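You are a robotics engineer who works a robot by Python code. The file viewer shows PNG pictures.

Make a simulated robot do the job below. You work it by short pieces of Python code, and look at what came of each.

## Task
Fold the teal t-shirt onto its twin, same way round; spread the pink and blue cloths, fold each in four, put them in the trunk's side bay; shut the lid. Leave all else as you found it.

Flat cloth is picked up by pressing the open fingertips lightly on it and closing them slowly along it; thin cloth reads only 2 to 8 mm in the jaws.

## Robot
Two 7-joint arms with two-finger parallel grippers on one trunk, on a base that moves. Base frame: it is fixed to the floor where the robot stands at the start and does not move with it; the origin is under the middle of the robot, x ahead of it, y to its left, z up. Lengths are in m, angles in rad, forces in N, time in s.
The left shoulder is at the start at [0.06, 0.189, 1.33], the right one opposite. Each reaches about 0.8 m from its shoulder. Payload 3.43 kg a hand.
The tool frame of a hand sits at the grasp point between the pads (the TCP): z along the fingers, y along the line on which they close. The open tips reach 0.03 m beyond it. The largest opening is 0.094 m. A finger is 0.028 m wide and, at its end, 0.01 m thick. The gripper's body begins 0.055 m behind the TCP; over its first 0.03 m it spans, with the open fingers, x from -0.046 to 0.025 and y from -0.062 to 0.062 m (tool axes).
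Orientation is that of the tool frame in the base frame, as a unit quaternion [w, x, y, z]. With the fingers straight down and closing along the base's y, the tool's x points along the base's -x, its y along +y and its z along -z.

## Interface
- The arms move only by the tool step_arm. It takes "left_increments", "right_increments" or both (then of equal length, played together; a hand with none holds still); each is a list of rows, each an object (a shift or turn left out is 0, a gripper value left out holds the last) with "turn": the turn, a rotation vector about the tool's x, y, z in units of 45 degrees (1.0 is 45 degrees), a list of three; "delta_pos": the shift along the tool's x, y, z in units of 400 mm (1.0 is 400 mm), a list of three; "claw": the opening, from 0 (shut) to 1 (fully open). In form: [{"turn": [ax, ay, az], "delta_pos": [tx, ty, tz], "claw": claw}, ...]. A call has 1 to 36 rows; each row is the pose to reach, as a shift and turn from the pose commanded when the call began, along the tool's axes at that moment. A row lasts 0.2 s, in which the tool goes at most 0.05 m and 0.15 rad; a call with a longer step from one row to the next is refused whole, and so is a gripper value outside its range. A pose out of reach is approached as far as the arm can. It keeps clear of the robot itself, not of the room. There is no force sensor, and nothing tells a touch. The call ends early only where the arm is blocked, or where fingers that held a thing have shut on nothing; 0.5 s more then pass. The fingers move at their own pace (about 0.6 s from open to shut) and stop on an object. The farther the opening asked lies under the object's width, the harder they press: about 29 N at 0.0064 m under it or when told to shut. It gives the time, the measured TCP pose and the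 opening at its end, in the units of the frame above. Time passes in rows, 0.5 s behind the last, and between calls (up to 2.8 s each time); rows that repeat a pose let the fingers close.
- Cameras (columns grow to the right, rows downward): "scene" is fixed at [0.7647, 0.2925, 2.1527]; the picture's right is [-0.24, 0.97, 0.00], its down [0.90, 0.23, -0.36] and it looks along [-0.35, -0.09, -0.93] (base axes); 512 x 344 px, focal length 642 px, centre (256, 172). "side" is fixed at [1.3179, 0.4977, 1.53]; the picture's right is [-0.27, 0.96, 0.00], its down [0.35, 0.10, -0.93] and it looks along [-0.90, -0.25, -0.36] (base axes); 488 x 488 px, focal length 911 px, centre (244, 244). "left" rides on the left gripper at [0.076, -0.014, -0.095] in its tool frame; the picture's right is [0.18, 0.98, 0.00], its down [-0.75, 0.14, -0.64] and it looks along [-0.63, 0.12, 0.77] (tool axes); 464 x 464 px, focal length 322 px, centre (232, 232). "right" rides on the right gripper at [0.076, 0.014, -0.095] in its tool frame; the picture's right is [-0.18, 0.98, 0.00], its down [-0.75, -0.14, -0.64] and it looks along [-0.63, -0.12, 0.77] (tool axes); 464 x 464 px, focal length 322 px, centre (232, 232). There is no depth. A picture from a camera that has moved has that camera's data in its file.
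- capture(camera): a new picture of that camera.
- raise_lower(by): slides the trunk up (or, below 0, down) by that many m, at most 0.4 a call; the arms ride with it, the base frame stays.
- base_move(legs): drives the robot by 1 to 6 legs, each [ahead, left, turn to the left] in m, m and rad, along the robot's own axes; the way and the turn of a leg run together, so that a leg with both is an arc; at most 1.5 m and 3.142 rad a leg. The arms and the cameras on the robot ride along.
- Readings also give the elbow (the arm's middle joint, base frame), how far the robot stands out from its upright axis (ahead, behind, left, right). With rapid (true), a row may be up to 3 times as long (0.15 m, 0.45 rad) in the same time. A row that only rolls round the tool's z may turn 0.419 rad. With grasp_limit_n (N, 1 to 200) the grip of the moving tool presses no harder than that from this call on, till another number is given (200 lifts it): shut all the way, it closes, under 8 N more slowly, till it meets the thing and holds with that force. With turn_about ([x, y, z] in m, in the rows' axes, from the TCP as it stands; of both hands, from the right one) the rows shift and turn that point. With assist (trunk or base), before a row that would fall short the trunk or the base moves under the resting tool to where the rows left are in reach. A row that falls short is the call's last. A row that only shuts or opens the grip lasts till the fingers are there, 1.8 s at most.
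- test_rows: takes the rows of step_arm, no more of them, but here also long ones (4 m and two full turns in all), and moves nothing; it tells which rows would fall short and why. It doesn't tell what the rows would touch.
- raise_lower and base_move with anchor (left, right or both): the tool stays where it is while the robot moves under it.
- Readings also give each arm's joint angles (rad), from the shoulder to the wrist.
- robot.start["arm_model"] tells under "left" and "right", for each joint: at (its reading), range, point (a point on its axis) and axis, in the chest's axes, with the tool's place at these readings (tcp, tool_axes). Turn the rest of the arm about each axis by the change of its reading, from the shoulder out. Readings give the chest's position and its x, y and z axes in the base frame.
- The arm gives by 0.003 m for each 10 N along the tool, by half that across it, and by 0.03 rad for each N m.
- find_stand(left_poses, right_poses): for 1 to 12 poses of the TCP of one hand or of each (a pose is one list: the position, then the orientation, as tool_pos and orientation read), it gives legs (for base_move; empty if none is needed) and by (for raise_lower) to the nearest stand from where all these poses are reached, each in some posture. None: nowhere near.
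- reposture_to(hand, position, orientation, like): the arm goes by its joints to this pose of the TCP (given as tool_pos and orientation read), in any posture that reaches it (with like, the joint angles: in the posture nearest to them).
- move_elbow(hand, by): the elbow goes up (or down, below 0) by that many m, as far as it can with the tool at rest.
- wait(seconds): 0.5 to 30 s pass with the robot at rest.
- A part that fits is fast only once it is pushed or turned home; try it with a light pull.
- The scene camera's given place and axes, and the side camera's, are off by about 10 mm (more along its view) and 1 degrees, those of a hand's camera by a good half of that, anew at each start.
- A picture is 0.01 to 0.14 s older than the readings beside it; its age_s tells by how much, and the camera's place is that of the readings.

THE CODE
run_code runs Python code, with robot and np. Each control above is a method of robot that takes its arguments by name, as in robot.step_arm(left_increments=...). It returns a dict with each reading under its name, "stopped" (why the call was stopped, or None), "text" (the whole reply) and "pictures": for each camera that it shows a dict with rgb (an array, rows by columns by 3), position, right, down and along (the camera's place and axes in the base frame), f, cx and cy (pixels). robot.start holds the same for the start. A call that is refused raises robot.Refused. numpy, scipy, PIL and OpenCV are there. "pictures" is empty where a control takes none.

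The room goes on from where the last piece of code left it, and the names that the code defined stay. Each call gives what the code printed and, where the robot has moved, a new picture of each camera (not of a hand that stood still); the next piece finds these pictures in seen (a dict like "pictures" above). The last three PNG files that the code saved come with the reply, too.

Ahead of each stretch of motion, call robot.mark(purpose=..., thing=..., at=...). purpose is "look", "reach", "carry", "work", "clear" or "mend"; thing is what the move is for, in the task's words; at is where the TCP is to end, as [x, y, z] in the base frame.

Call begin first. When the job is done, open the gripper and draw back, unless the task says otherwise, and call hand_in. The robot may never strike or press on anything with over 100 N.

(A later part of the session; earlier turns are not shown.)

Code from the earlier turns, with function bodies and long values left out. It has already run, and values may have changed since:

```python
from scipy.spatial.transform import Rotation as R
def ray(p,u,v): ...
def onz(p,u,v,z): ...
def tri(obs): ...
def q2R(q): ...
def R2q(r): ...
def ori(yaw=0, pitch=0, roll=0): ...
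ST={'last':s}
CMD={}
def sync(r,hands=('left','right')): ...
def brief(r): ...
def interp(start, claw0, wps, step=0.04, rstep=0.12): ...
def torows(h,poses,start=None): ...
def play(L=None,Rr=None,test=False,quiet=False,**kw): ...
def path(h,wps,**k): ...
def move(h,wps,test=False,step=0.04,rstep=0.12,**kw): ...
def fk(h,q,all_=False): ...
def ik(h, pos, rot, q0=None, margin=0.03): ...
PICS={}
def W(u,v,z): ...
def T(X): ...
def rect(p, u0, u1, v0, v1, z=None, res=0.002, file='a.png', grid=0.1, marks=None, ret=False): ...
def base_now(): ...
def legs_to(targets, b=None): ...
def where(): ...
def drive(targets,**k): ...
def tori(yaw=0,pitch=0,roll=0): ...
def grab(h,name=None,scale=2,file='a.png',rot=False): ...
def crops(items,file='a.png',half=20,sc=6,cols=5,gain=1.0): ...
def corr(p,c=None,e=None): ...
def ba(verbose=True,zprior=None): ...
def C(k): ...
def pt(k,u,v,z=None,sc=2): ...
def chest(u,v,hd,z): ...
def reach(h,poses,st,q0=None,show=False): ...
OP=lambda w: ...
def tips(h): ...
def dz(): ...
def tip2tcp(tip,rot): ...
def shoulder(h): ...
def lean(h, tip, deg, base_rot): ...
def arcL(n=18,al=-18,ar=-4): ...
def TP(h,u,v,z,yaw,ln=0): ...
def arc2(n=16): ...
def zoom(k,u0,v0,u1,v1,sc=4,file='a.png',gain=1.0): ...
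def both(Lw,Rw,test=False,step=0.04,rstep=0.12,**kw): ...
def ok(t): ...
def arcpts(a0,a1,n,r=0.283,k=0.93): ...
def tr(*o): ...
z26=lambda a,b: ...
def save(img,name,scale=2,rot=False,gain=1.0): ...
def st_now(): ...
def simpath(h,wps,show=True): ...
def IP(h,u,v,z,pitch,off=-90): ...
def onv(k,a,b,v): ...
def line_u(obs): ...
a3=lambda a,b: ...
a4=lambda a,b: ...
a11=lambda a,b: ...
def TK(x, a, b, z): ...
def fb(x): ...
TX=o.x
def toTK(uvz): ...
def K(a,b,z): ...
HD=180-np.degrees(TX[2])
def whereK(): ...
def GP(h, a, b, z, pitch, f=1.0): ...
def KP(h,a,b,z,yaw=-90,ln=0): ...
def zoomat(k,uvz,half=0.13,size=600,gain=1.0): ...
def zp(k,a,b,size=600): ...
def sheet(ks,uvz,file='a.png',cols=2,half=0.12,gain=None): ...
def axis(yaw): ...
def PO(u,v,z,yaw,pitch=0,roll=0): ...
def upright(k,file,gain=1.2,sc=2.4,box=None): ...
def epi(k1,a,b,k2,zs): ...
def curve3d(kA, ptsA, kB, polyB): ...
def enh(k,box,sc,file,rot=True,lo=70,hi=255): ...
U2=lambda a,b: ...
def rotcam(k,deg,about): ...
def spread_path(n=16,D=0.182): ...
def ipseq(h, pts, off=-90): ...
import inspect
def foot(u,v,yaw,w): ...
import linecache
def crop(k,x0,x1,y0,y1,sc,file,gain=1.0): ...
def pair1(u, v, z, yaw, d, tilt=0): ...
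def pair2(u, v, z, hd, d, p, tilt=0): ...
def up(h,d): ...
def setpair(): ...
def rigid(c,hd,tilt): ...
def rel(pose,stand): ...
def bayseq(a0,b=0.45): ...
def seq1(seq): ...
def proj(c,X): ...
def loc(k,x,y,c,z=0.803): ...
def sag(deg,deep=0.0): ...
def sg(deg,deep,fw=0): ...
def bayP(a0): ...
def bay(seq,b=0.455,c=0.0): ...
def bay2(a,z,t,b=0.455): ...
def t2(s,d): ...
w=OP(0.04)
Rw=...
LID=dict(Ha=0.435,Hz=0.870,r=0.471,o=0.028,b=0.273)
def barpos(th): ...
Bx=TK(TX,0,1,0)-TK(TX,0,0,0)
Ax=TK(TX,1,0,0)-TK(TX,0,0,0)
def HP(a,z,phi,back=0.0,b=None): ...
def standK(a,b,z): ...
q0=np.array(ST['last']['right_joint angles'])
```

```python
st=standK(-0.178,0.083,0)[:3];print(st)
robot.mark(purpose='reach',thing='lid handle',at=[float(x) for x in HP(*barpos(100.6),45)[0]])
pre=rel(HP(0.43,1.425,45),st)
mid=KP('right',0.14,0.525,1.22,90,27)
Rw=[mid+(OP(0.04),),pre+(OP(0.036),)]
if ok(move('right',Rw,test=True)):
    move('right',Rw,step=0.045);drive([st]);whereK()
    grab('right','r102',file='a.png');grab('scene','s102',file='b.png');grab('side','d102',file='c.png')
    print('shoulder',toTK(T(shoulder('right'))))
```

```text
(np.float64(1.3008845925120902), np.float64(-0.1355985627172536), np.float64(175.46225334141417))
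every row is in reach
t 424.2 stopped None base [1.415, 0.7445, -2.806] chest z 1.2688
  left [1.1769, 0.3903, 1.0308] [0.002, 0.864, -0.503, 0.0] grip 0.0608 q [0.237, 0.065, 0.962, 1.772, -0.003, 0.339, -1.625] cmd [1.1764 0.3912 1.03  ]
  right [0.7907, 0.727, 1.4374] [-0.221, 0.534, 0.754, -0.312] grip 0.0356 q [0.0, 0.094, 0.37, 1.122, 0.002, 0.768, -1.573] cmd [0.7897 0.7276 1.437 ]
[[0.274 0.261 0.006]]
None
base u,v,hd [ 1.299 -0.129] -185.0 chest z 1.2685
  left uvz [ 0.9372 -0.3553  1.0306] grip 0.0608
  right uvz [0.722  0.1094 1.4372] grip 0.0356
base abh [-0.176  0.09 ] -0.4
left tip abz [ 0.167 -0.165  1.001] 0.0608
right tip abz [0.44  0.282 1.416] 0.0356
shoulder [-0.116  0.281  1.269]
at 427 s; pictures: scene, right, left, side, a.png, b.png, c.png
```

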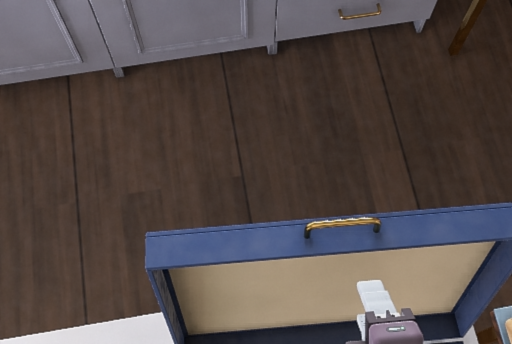

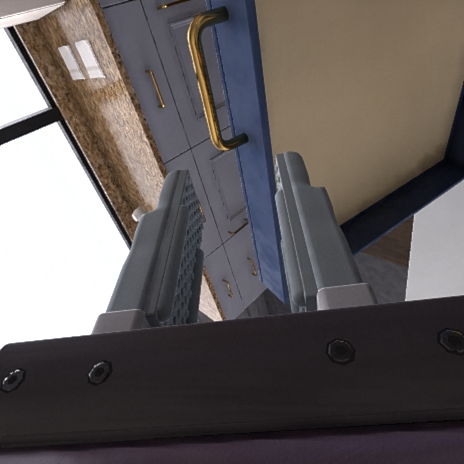

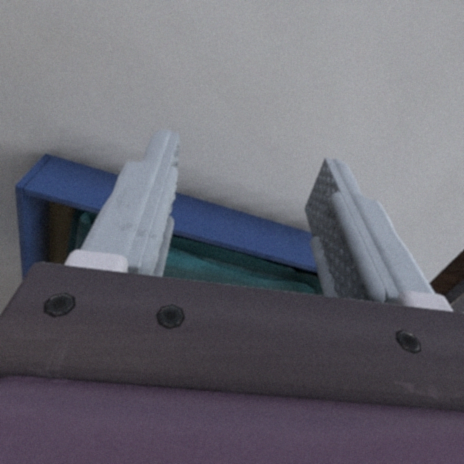

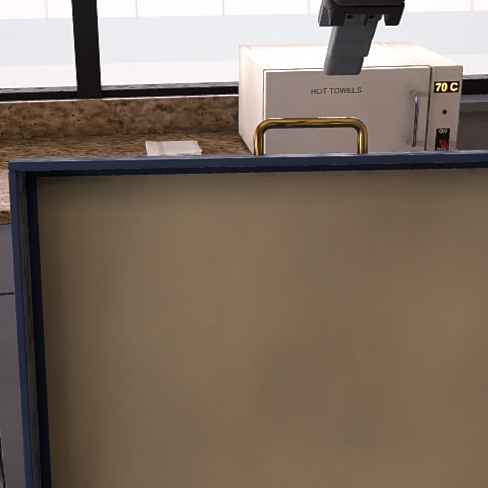

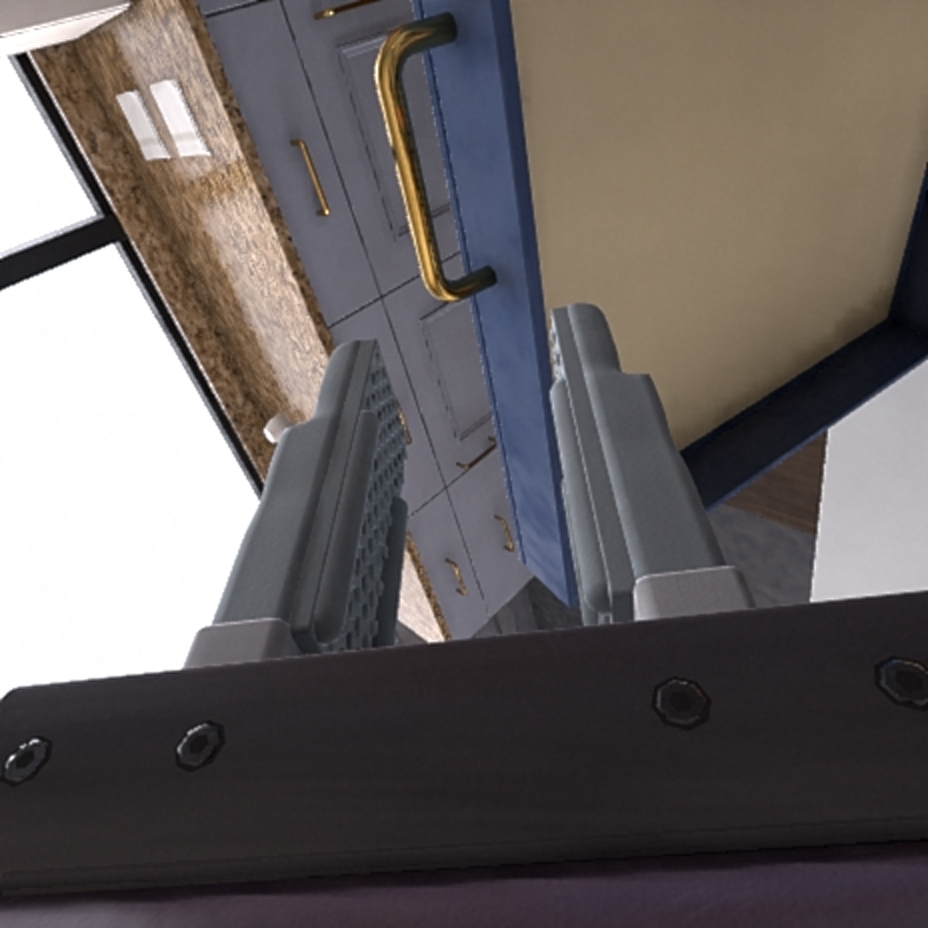

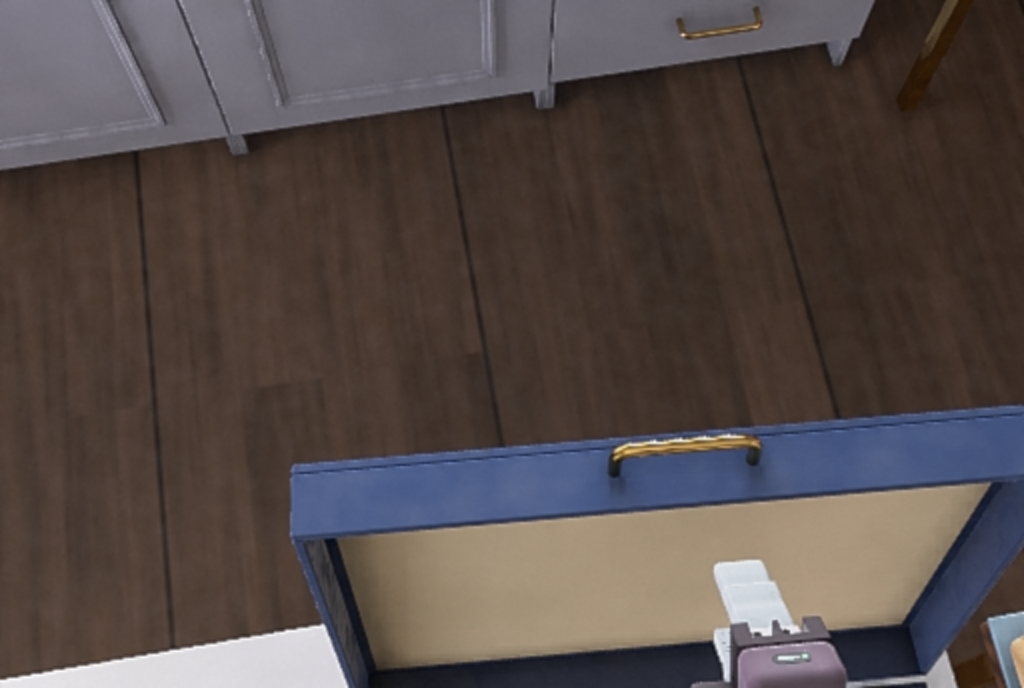

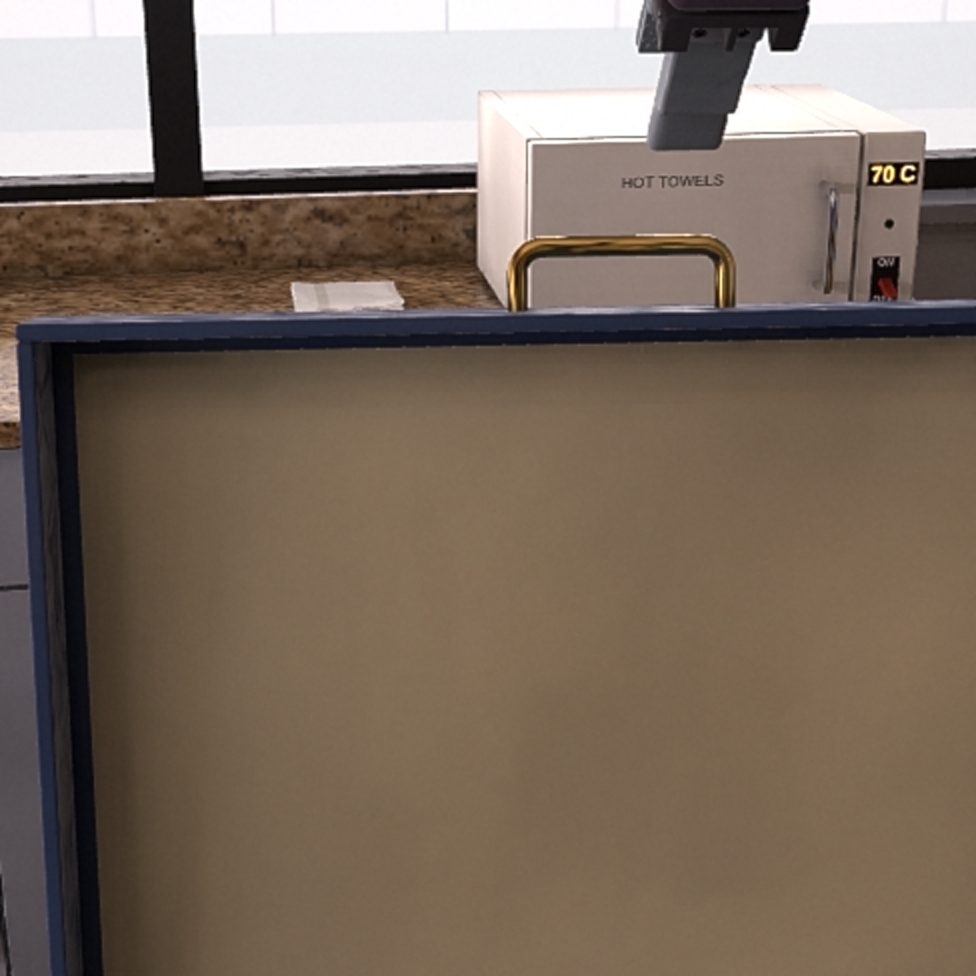

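```python
c=C('r102')
def ray(c,x,y): d=c['along']+c['right']*(x-c['cx'])/c['f']+c['down']*(y-c['cy'])/c['f'];return c['position'],d
def onb(c,x,y,b):
    o,d=ray(c,x/2,y/2);t=((TK(TX,0,b,0)-o)@Bx)/(d@Bx);return toTK(T(o+t*d))
print('feet',onb(c,452,27,0.275+0.048),onb(c,491,276,0.275-0.048))
print('bar ends',onb(c,386,75,0.275+0.036),onb(c,434,278,0.275-0.036))
print('lid left corners',onb(c,576,608,0.0),onb(c,524,563,0.0))
# fixed cameras, shifted so that the fingertips fall where they are seen
r=ST['last'];p=np.array(r['right_tool_pos']);q=q2R(r['right_orientation']);hw=r['right_grip_width']/2
ft=[p+q.apply([0,s*(hw+0.005),0.029]) for s in(1,-1)];ft.sort(key=lambda x:x[2])
print('scene sees upper tip at',(739/2,564/2),'model',proj(PICS['s102'],ft[1]));print('side sees lower tip at',(685/2,146/2),'model',proj(PICS['d102'],ft[0]))
ds=proj(PICS['s102'],ft[1])-np.array([739,564])/2;dd=proj(PICS['d102'],ft[0])-np.array([685,146])/2
for s,d in(((685,445),(620,244)),((291,541),(17,339))):
    X,e=tri([(PICS['s102'],*(np.array(s)/2+ds)),(PICS['d102'],*(np.array(d)/2+dd))]);print(toTK(T(X)),e)
X,e=tri([(PICS['s102'],*(np.array((626,450))/2+ds)),(PICS['d102'],*(np.array((535,246))/2+dd)),(c,434/2,278/2)]);print(toTK(T(X)),e)
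X,e=tri([(PICS['s102'],*(np.array((745,441))/2+ds)),(PICS['d102'],*(np.array((708,243))/2+dd)),(c,386/2,75/2)]);print(toTK(T(X)),e)
```

```text
feet [0.629 0.323 1.228] [0.567 0.227 1.288]
bar ends [0.643 0.311 1.266] [0.572 0.239 1.319]
lid left corners [ 0.53  -0.     1.295] [ 0.585 -0.     1.286]
scene sees upper tip at (369.5, 282.0) model [372.64389889 273.92778515]
side sees lower tip at (342.5, 73.0) model [358.52910576  68.27449104]
[0.622 0.296 1.271] [0.0445 0.0426]
[ 0.677 -0.033  1.15 ] [0.1131 0.1043]
[0.631 0.233 1.27 ] [0.0541 0.0443 0.0251]
[1.445 0.401 0.588] [0.6611 0.5412 0.2623]
at 427 s; pictures: none, as the robot has not moved
```

```python
import re
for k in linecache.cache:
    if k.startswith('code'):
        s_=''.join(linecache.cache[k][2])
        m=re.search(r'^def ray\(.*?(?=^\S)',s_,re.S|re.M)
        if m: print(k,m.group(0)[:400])
def ray(c,x,y):
    d=c['along']+c['right']*(x-c['cx'])/c['f']+c['down']*(y-c['cy'])/c['f'];return np.array(c['position']),d/np.linalg.norm(d)
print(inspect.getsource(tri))
for s,d in(((685,445),(620,244)),((291,541),(17,339))):
    X,e=tri([(PICS['s102'],*(np.array(s)/2+ds)),(PICS['d102'],*(np.array(d)/2+dd))]);print(toTK(T(X)),e)
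X,e=tri([(PICS['s102'],*(np.array((626,450))/2+ds)),(PICS['d102'],*(np.array((535,246))/2+dd)),(c,434/2,278/2)]);print(toTK(T(X)),e)
X,e=tri([(PICS['s102'],*(np.array((745,441))/2+ds)),(PICS['d102'],*(np.array((708,243))/2+dd)),(c,386/2,75/2)]);print(toTK(T(X)),e)
```

```text
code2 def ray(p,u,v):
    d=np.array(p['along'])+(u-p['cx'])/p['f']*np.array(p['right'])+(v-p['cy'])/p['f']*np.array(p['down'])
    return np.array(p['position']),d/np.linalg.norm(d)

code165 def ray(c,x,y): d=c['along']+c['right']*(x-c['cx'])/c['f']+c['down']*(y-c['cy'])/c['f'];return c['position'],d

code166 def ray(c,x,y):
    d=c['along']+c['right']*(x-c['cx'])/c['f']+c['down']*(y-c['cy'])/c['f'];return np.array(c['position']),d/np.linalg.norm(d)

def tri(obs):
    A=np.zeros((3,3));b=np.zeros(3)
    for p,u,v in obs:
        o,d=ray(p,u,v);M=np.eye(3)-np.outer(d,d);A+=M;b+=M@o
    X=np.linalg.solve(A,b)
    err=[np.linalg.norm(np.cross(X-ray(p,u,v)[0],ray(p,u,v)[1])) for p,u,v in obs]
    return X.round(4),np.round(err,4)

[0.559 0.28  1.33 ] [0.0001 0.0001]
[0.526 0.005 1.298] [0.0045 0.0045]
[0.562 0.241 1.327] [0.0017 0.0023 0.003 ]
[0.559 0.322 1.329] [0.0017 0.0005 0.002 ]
at 427 s; pictures: none, as the robot has not moved
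```

```python
LID.update(r=0.475,o=0.0245,b=0.282);TH0=102.3;print(barpos(TH0))
a0,z0=barpos(TH0)
Rw=[HP(a0,z0,45,0.06)+(OP(0.03),),HP(a0,z0,45,0.02)+(OP(0.03),2),HP(a0,z0,45,0)+(OP(0.03),2)]
if ok(move('right',Rw,test=True)):
    move('right',Rw);dz();grab('right','r103',file='a.png');grab('side','d103',file='b.png')
```

```text
(np.float64(0.5601270500542779), np.float64(1.3288774033930133))
every row is in reach
t 429.1 stopped None base [1.2387, 0.4131, -2.808] chest z 1.2685
  left [1.0004, 0.0586, 1.0306] [0.002, 0.864, -0.503, 0.0] grip 0.0608 q [0.239, 0.063, 0.963, 1.775, -0.002, 0.337, -1.627] cmd [1.0006 0.0584 1.0306]
  right [0.4919, 0.3524, 1.3408] [-0.221, 0.534, 0.754, -0.312] grip 0.0316 q [0.0, 0.674, 0.236, 0.698, 0.002, 0.749, -1.573] cmd [0.492  0.3518 1.3409]
give (measured-commanded) uvz mm: {'left': [-0.1, 0.3, 0.0], 'right': [0.1, 0.6, -0.1]} z 1.0306 1.3408 grip 0.0608 0.0316
at 429 s; pictures: scene, right, side, a.png, b.png
```

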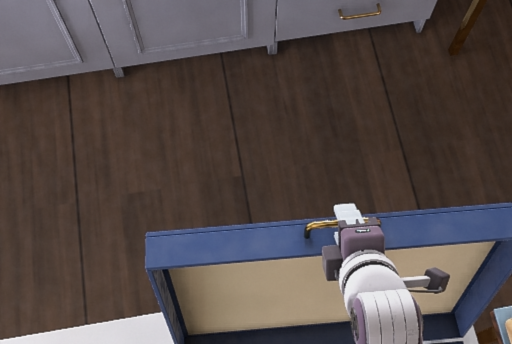

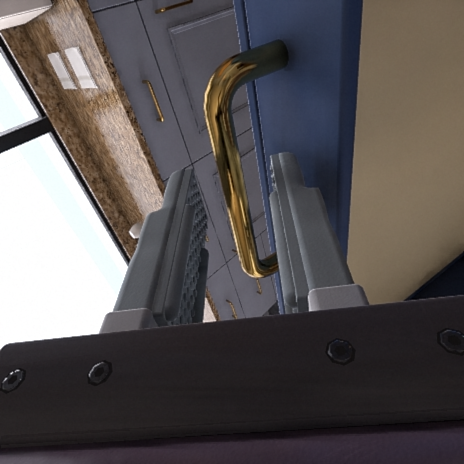

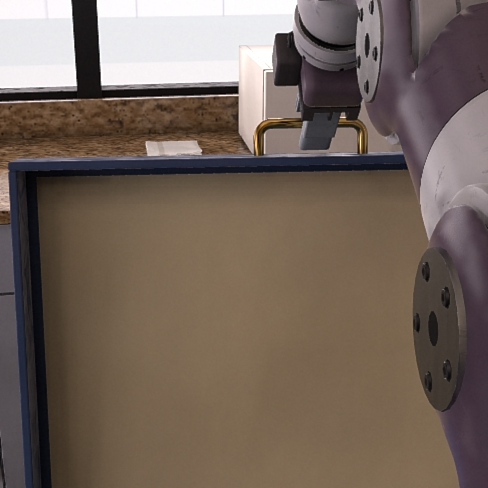

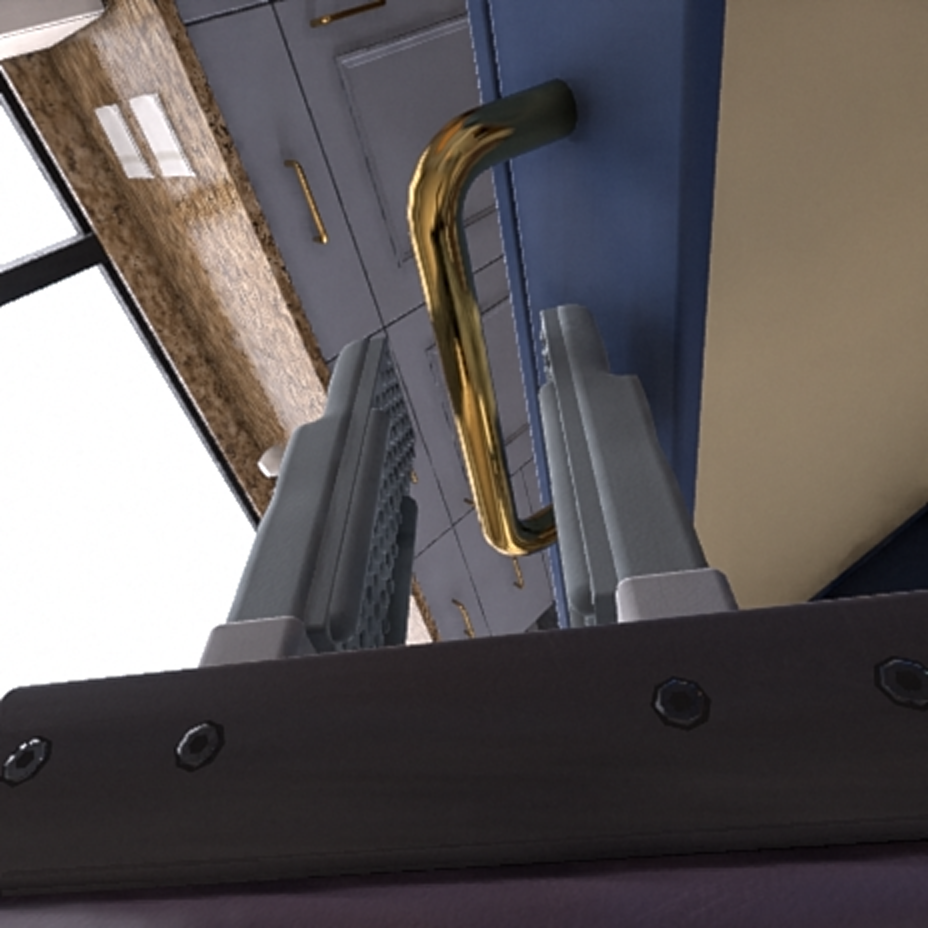

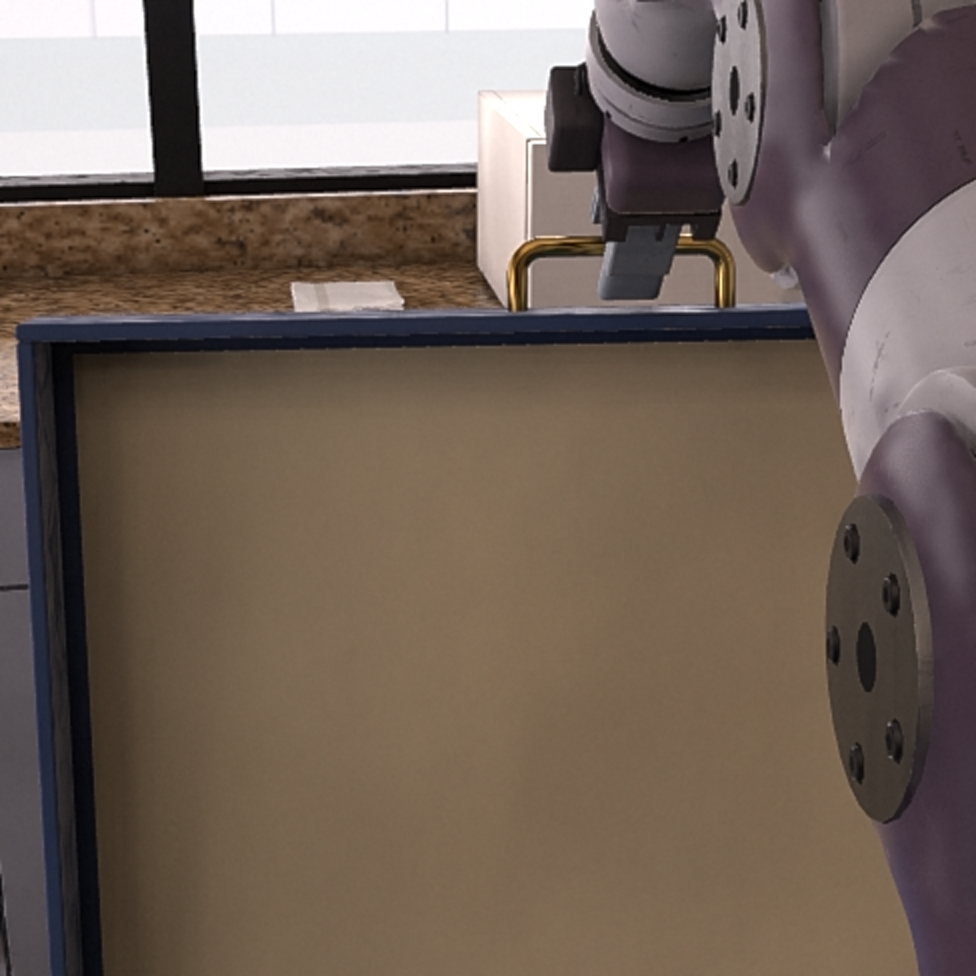

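```python
r=ST['last'];p=np.array(r['right_tool_pos']);q=q2R(r['right_orientation'])
for a_,b_ in(((390,55),(445,165)),((440,290),(508,540)),((448,27),(562,108))):
    X,e=tri([(C('r102'),a_[0]/2,a_[1]/2),(C('r103'),b_[0]/2,b_[1]/2)]);print(toTK(T(X)),e,'tool',q.inv().apply(X-p).round(4))
# bar width in the picture -> distance
for x in(0.036,0,-0.036):
    for z in(0.012,0.017,0.025): print(x,z,(proj(C('r103'),p+q.apply([x,0,z]))*2).round(),end=' | ')
    print()
```

```text
[0.563 0.329 1.322] [0.0007 0.0007] tool [0.0463 0.0026 0.0246]
[0.565 0.236 1.323] [0.0001 0.0001] tool [-0.0467  0.001   0.0244]
[0.553 0.333 1.301] [0.0001 0.0001] tool [0.05   0.0243 0.0317]
0.036 0.012 [437. 256.] | 0.036 0.017 [438. 245.] | 0.036 0.025 [439. 228.] | 
0 0.012 [474. 427.] | 0 0.017 [474. 413.] | 0 0.025 [474. 392.] | 
-0.036 0.012 [500. 548.] | -0.036 0.017 [500. 533.] | -0.036 0.025 [498. 510.] |
at 429 s; pictures: none, as the robot has not moved
```

```python
LID.update(r=0.473,o=0.029);a0,z0=barpos(TH0);print(a0,z0)
move('right',[HP(a0,z0,45)+(OP(0.024),1),HP(a0,z0,45)+(0.0,4)],quiet=True);dz()
robot.mark(purpose='work',thing='lid: shut it',at=[float(x) for x in HP(*barpos(0),68)[0]])
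Rw=[HP(*barpos(th),45)+(0.0,1) for th in(101.3,99,96,92.5,89,86)]
if ST['last']['right_grip_width']>0.004 and ok(move('right',Rw,test=True)):
    move('right',Rw);dz();grab('right','r104',file='a.png')
```

```text
0.5640976943666864 1.3259646755059054
give (measured-commanded) uvz mm: {'left': [0.2, 0.5, 0.2], 'right': [0.6, 0.6, -1.3]} z 1.0308 1.3367 grip 0.0608 0.0096
every row is in reach
t 433.0 stopped None base [1.2387, 0.4131, -2.808] chest z 1.2685
  left [1.0008, 0.0583, 1.0307] [0.001, 0.864, -0.503, 0.0] grip 0.0608 q [0.237, 0.065, 0.962, 1.772, -0.003, 0.339, -1.625] cmd [1.0006 0.0584 1.0306]
  right [0.6145, 0.395, 1.3553] [-0.218, 0.536, 0.753, -0.314] grip 0.0096 q [0.003, 0.033, 0.527, 1.293, 0.019, 0.504, -1.583] cmd [0.6138 0.3951 1.3559]
give (measured-commanded) uvz mm: {'left': [0.1, -0.2, 0.1], 'right': [0.6, -0.4, -0.6]} z 1.0307 1.3553 grip 0.0608 0.0096
at 433 s; pictures: scene, right, side, a.png
```

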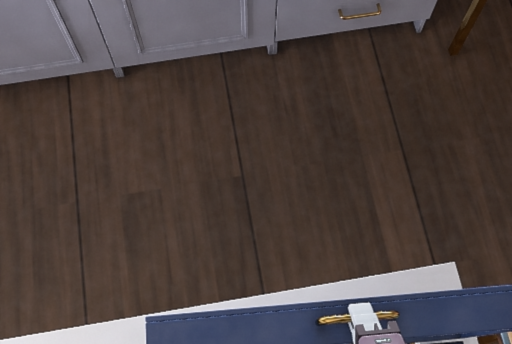

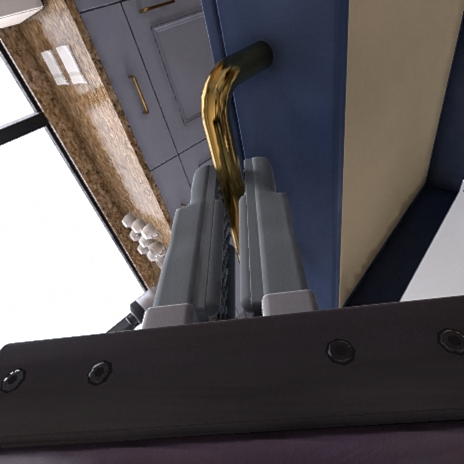

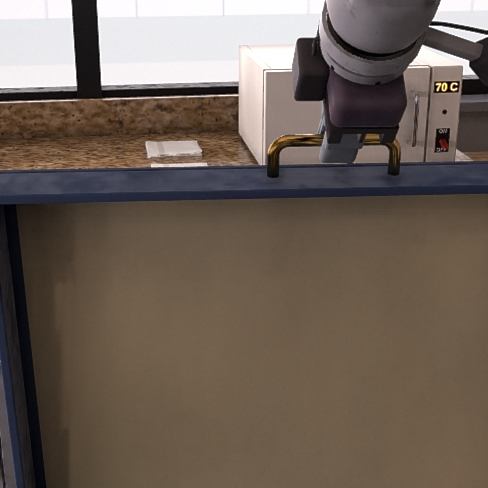

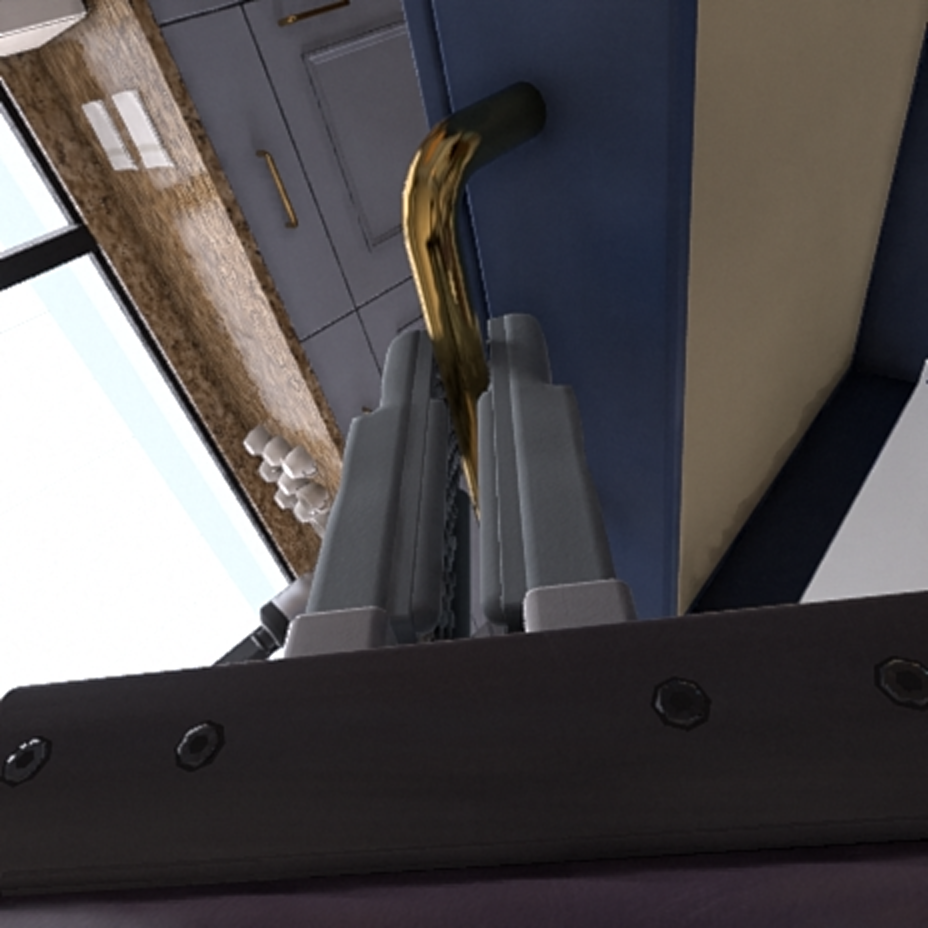

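```python
Rw=[HP(*barpos(th),45)+(0.0,1) for th in(83,79,75,71,67,63,60)]
if ok(move('right',Rw,test=True)):
    move('right',Rw);dz()
    if not ST['last']['stopped'] and ST['last']['right_grip_width']>0.006:
        keepR=CMD['right']
        r=robot.base_move(legs=[[-0.28,0.002,0.0]],anchor='right');sync(r);print(r['stopped']);whereK();print('shoulder',toTK(T(shoulder('right'))),'moved',(CMD['right'][0]-keepR[0]).round(4),r['right_joint angles'])
    grab('right','r105',file='a.png')
```

```text
every row is in reach
t 434.7 stopped None base [1.2386, 0.4131, -2.808] chest z 1.2686
  left [1.0009, 0.0583, 1.0307] [0.001, 0.864, -0.503, 0.0] grip 0.0608 q [0.237, 0.066, 0.962, 1.77, -0.003, 0.339, -1.625] cmd [1.0006 0.0584 1.0306]
  right [0.811, 0.4631, 1.3063] [-0.22, 0.534, 0.753, -0.315] grip 0.0096 q [0.002, -0.333, 0.077, 2.452, 0.051, 0.157, -1.62] cmd [0.8091 0.4645 1.3062]
give (measured-commanded) uvz mm: {'left': [0.2, -0.2, 0.1], 'right': [1.2, -2.0, 0.1]} z 1.0307 1.3063 grip 0.0608 0.0096
None
base abh [-0.459  0.084] -1.1
left tip abz [-0.113 -0.168  1.   ] 0.0608
right tip abz [0.224 0.282 1.282] 0.0096
shoulder [-0.403  0.271  1.27 ] moved [ 0.0077  0.0026 -0.0029] [0.007, 0.565, -0.014, 1.405, 0.058, 0.407, -1.634]
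at 441 s; pictures: scene, right, left, side, a.png
```

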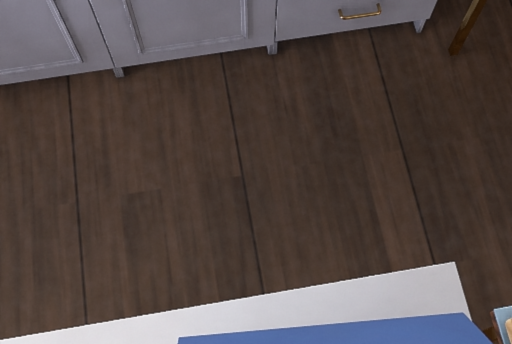

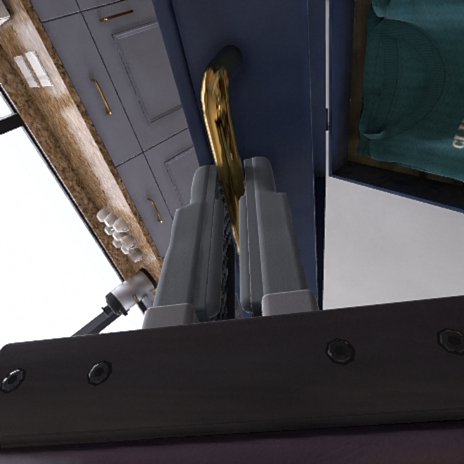

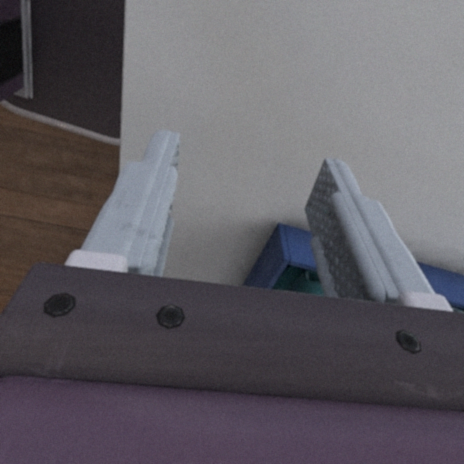

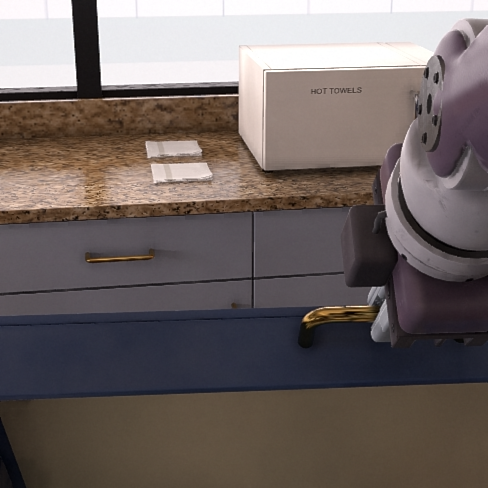

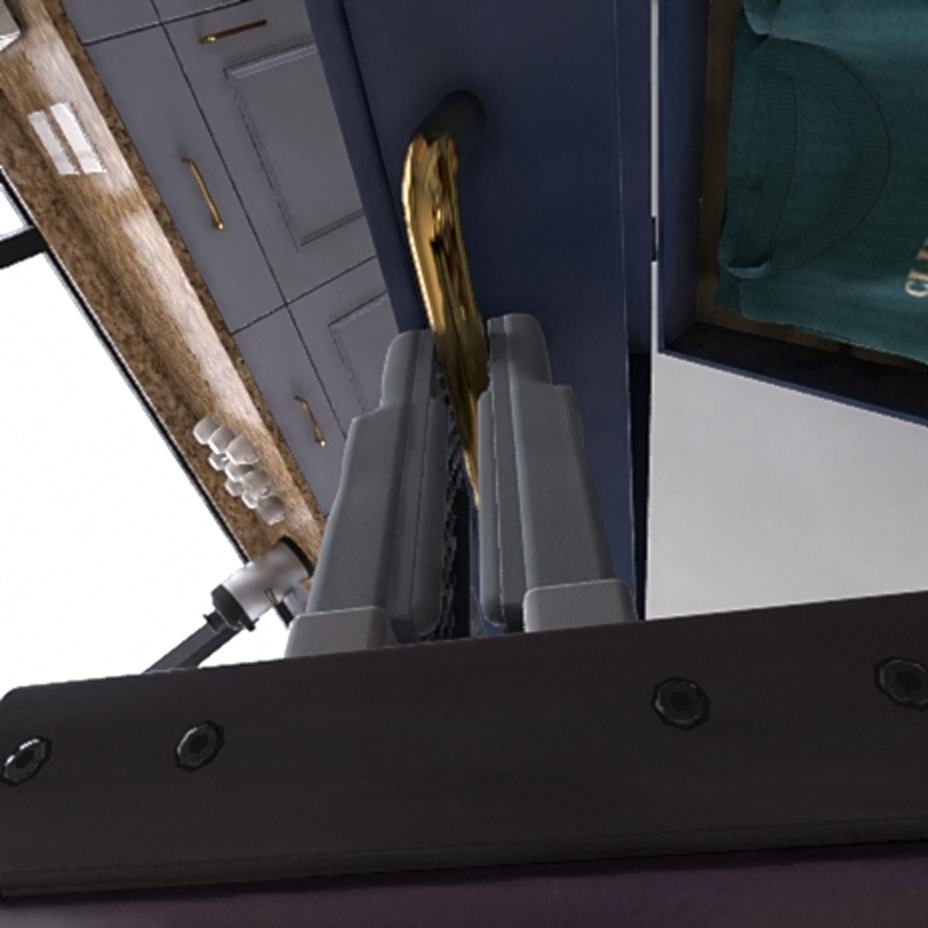

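```python
sh=T(shoulder('right'));shK=toTK(sh)
def HQ(th,phi,k=1.0,back=0.0,dz_=0.0):
    a,z=barpos(th);psi=np.arctan2(LID['b']-shK[1],a-shK[0])*k
    rot=R.from_rotvec([0,0,-psi])*R.from_rotvec(Bx*np.radians(phi))*tori(HD+90)
    return TK(TX,a,LID['b'],z+dz_)-rot.apply([0,0,0.017+back]),rot
seq=[(56.5,45,0.7),(53,45,1),(49,45,1),(45,46,1),(41,48,1),(37,50,1),(33,52,1),(29,54,0.9),(25,56,0.8),(21,58,0.6),(17,60,0.5),(13,62,0.3),(9.5,63.5,0.2),(6.5,64.5,0.1),(4,65,0)]
Rw=[HQ(*s)+(0.0,1) for s in seq]
fin=[HQ(1.5,65,0)+(0.0,1),HQ(-0.5,65,0)+(0.0,1),HQ(0,65,0,0.08)+(0.0,1)]
if ok(move('right',Rw+fin,test=True)):
    move('right',Rw);dz();grab('right','r106',file='a.png');grab('left','l106',file='b.png')
```

```text
every row is in reach
t 444.4 stopped None base [1.5071, 0.5024, -2.82] chest z 1.2653
  left [1.2658, 0.1508, 1.0302] [0.001, 0.86, -0.511, 0.0] grip 0.0608 q [0.237, 0.077, 0.927, 1.798, -0.003, 0.335, -1.625] cmd [1.2658 0.1496 1.0299]
  right [1.0559, 0.5513, 0.9384] [-0.307, 0.484, 0.691, -0.441] grip 0.0096 q [0.035, 0.826, 1.108, 1.651, -0.059, -1.578, -1.595] cmd [1.0558 0.5521 0.9391]
give (measured-commanded) uvz mm: {'left': [0.5, 1.1, 0.3], 'right': [-0.3, -0.8, -0.7]} z 1.0302 0.9384 grip 0.0608 0.0096
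at 444 s; pictures: scene, right, side, a.png, b.png
```

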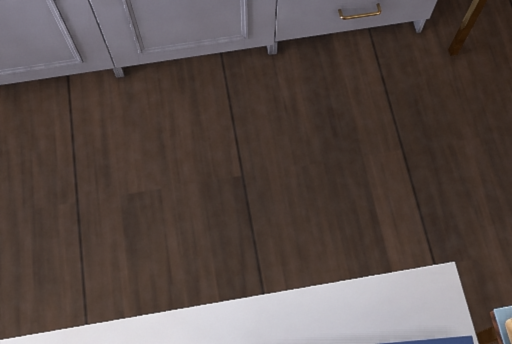

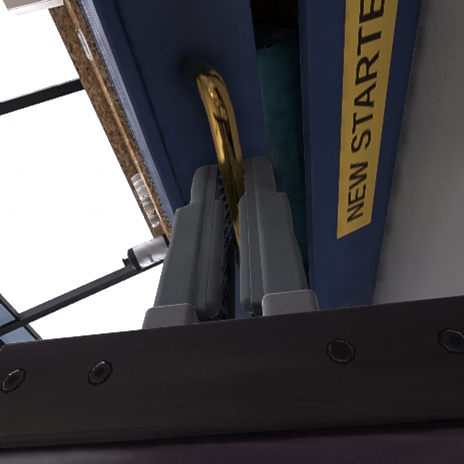

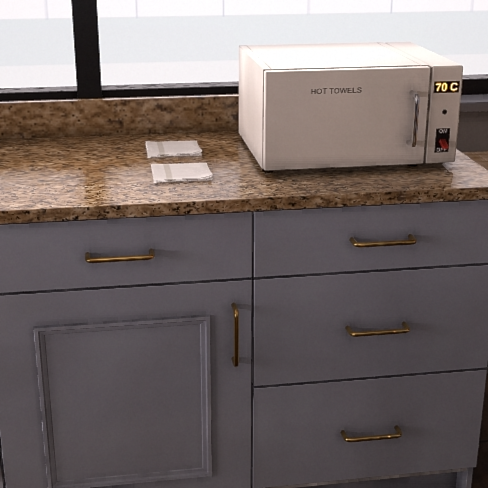

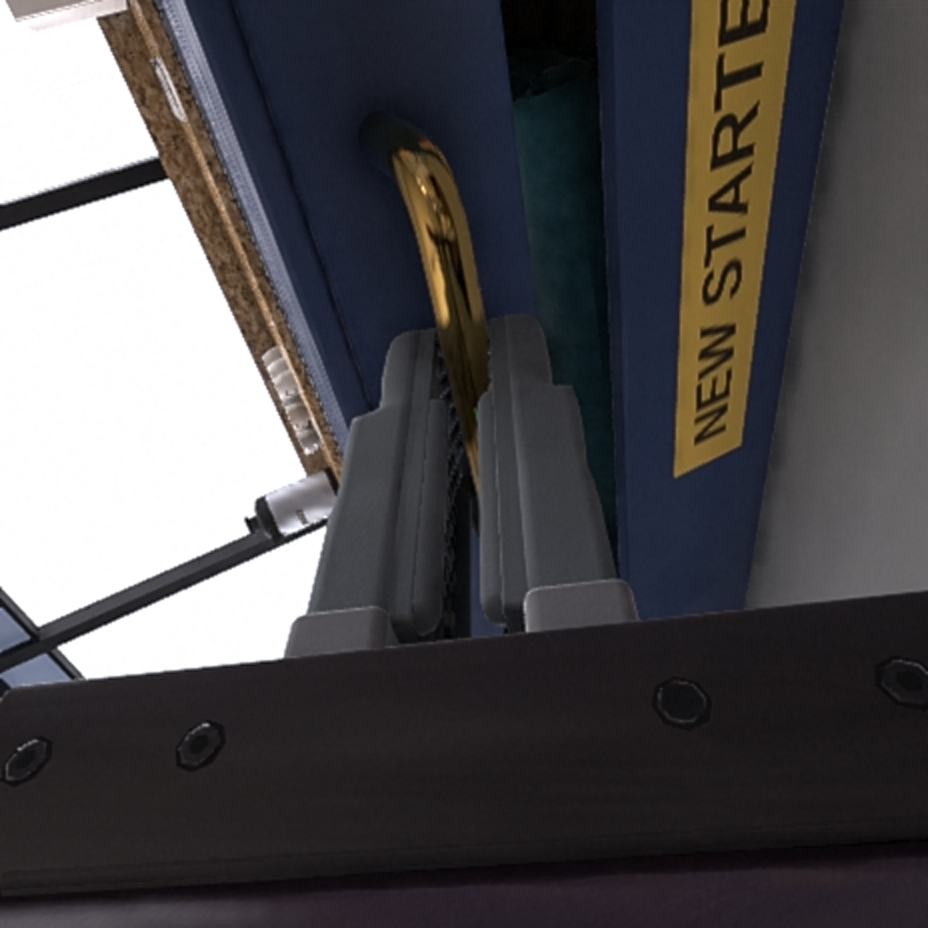

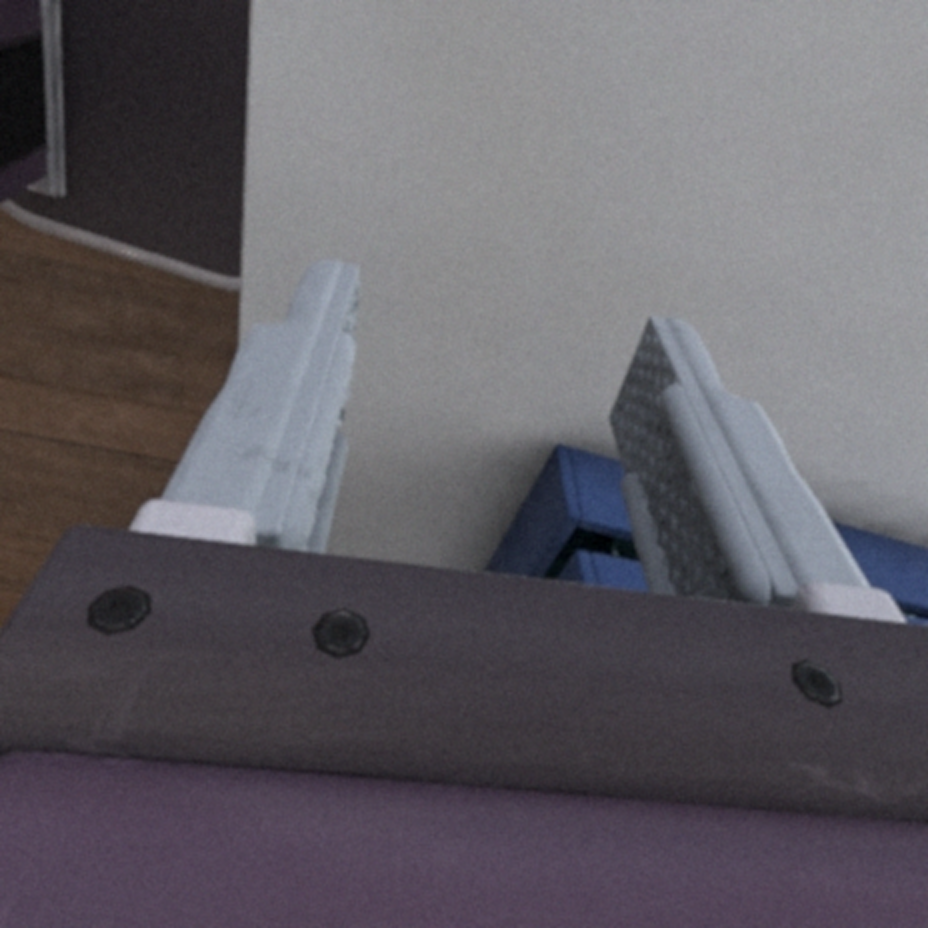

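```python
move('right',[HQ(1.6,65,0)+(0.0,1),HQ(0.5,65,0)+(0.0,1),HQ(-0.1,65,0)+(0.0,1),HQ(-0.4,65,0)+(0.0,1)],quiet=True);dz();grab('right','r107',file='a.png');grab('left','l107',file='b.png')
```

```text
give (measured-commanded) uvz mm: {'left': [2.1, 0.7, 0.5], 'right': [-1.0, -0.6, 8.8]} z 1.0304 0.9117 grip 0.0608 0.0096
at 445 s; pictures: scene, right, side, a.png, b.png
```

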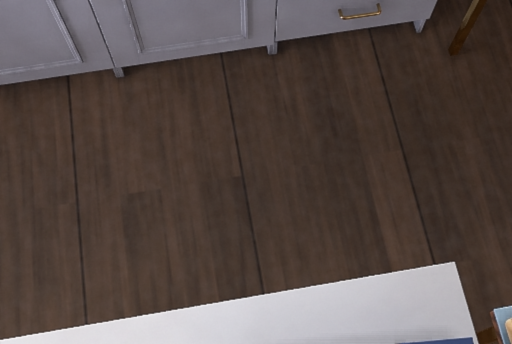

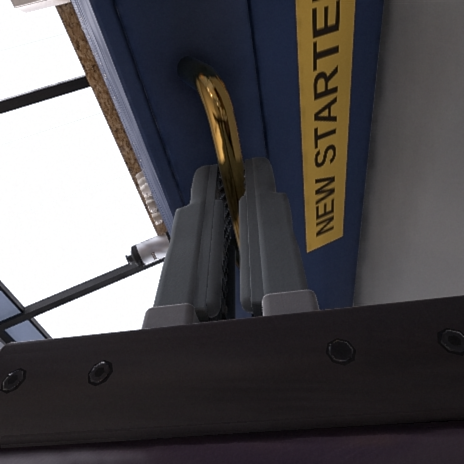

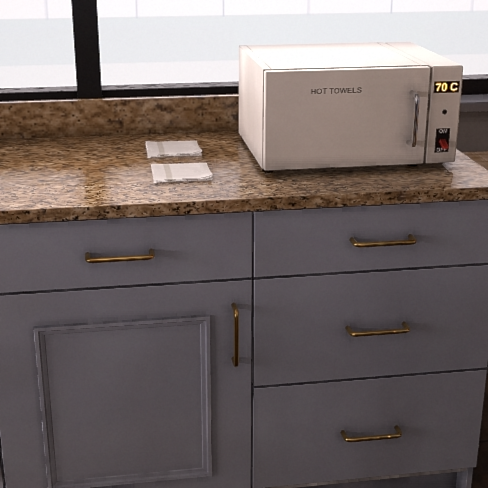

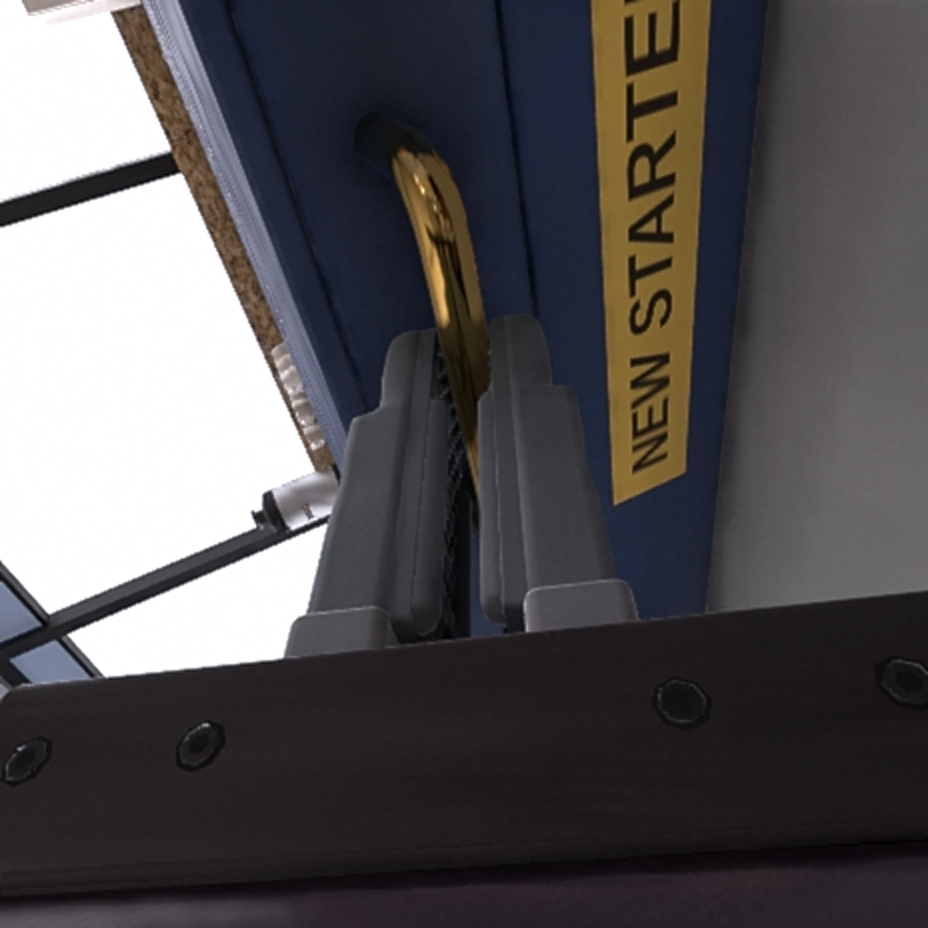

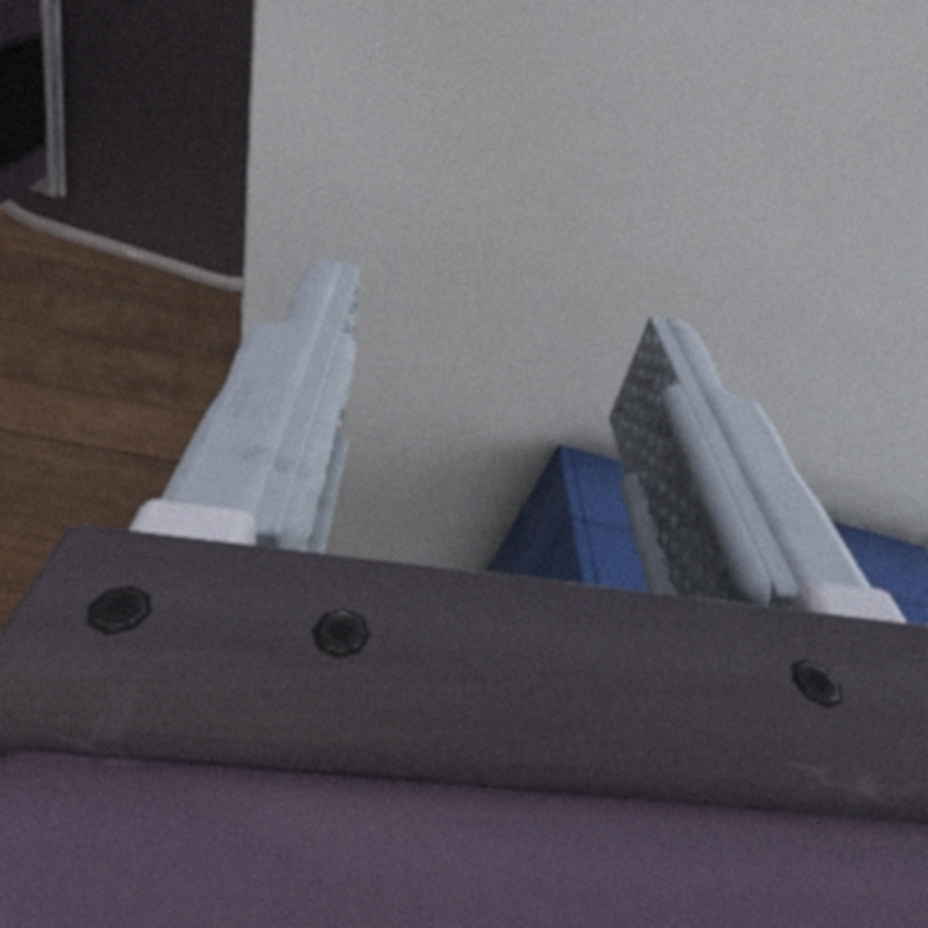

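```python
robot.mark(purpose='clear',thing='lid handle',at=[float(x) for x in HQ(0,55,0,0.12,0.06)[0]])
Rw=[HQ(0,65,0,0,0.0052)+(0.0,1),HQ(0,65,0,0,0.0055)+(OP(0.028),2),HQ(0,65,0,0.04,0.006)+(OP(0.035),2),HQ(0,55,0,0.12,0.06)+(1.0,4)]
Lw=[CMD['left']+(None,1),CMD['left']+(None,2),CMD['left']+(None,2),CMD['left']+(1.0,4)]
if ok(both(Lw,Rw,test=True)):
    both(Lw,Rw);whereK();grab('right','r108',file='a.png');grab('left','l108',file='b.png')
    print('trunk front-left foot',toTK(pt('l108',560,446,0.80)))
```

```text
right hand would fall short: row 6, 7, 8, 9 (row 6: the arm would meet the robot's body; short by 0.004 m and 0.0 rad; no clear posture reaches the last pose from here; it does with the base 0.0 m ahead and 0.1 to the left; it does with the tool turned by [0.332, -0.279, -0.297] rad about the base axes; with assist the robot looks for a place from which the rows are in reach)
at 445 s; pictures: scene, side
```

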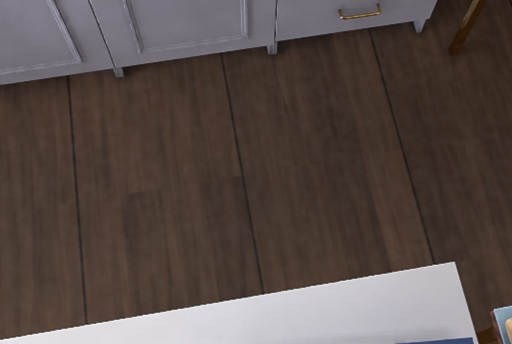

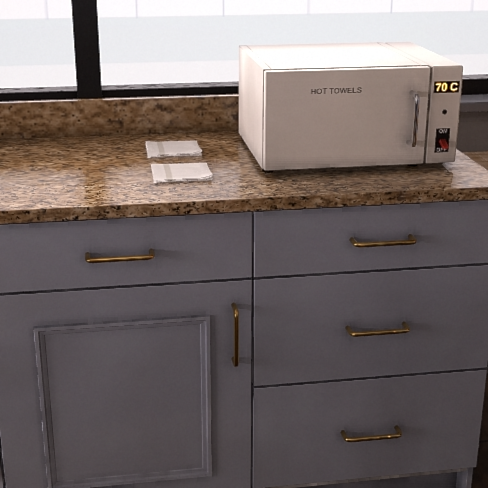

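```python
robot.mark(purpose='clear',thing='lid handle',at=[float(x) for x in HP(-0.10,1.03,20)[0]])
Rw=[HQ(0,65,0,0,0.0052)+(0.0,1),HQ(0,65,0,0,0.0055)+(OP(0.028),2),HQ(0,61,0,0.036,0.006)+(OP(0.032),2),HP(-0.088,0.96,42)+(OP(0.05),2),HP(-0.10,1.03,20)+(1.0,3)]
Lw=[CMD['left']+(None,1),CMD['left']+(None,2),CMD['left']+(None,2),CMD['left']+(None,2),CMD['left']+(1.0,3)]
if ok(both(Lw,Rw,test=True)):
    both(Lw,Rw);whereK();grab('right','r108',file='a.png');grab('left','l108',file='b.png')
    print('trunk front-left foot',toTK(pt('l108',560,446,0.80)))
```

```text
every row is in reach
t 449.2 stopped None base [1.5072, 0.5025, -2.82] chest z 1.2654
  left [1.2671, 0.1521, 1.0303] [0.001, 0.86, -0.511, 0.0] grip 0.094 q [0.241, 0.077, 0.929, 1.799, 0.0, 0.333, -1.632] cmd [1.2658 0.1496 1.0299]
  right [1.1075, 0.5733, 1.0455] [-0.101, 0.569, 0.804, -0.143] grip 0.0936 q [0.023, 0.234, 0.565, 2.272, -0.056, -0.283, -1.557] cmd [1.1082 0.5708 1.046 ]
base abh [-0.459  0.084] -1.1
left tip abz [-0.115 -0.166  1.   ] 0.094
right tip abz [-0.096  0.285  1.017] 0.0936
trunk front-left foot [-0.003 -0.006  0.8  ]
at 449 s; pictures: scene, right, left, side, a.png, b.png
```

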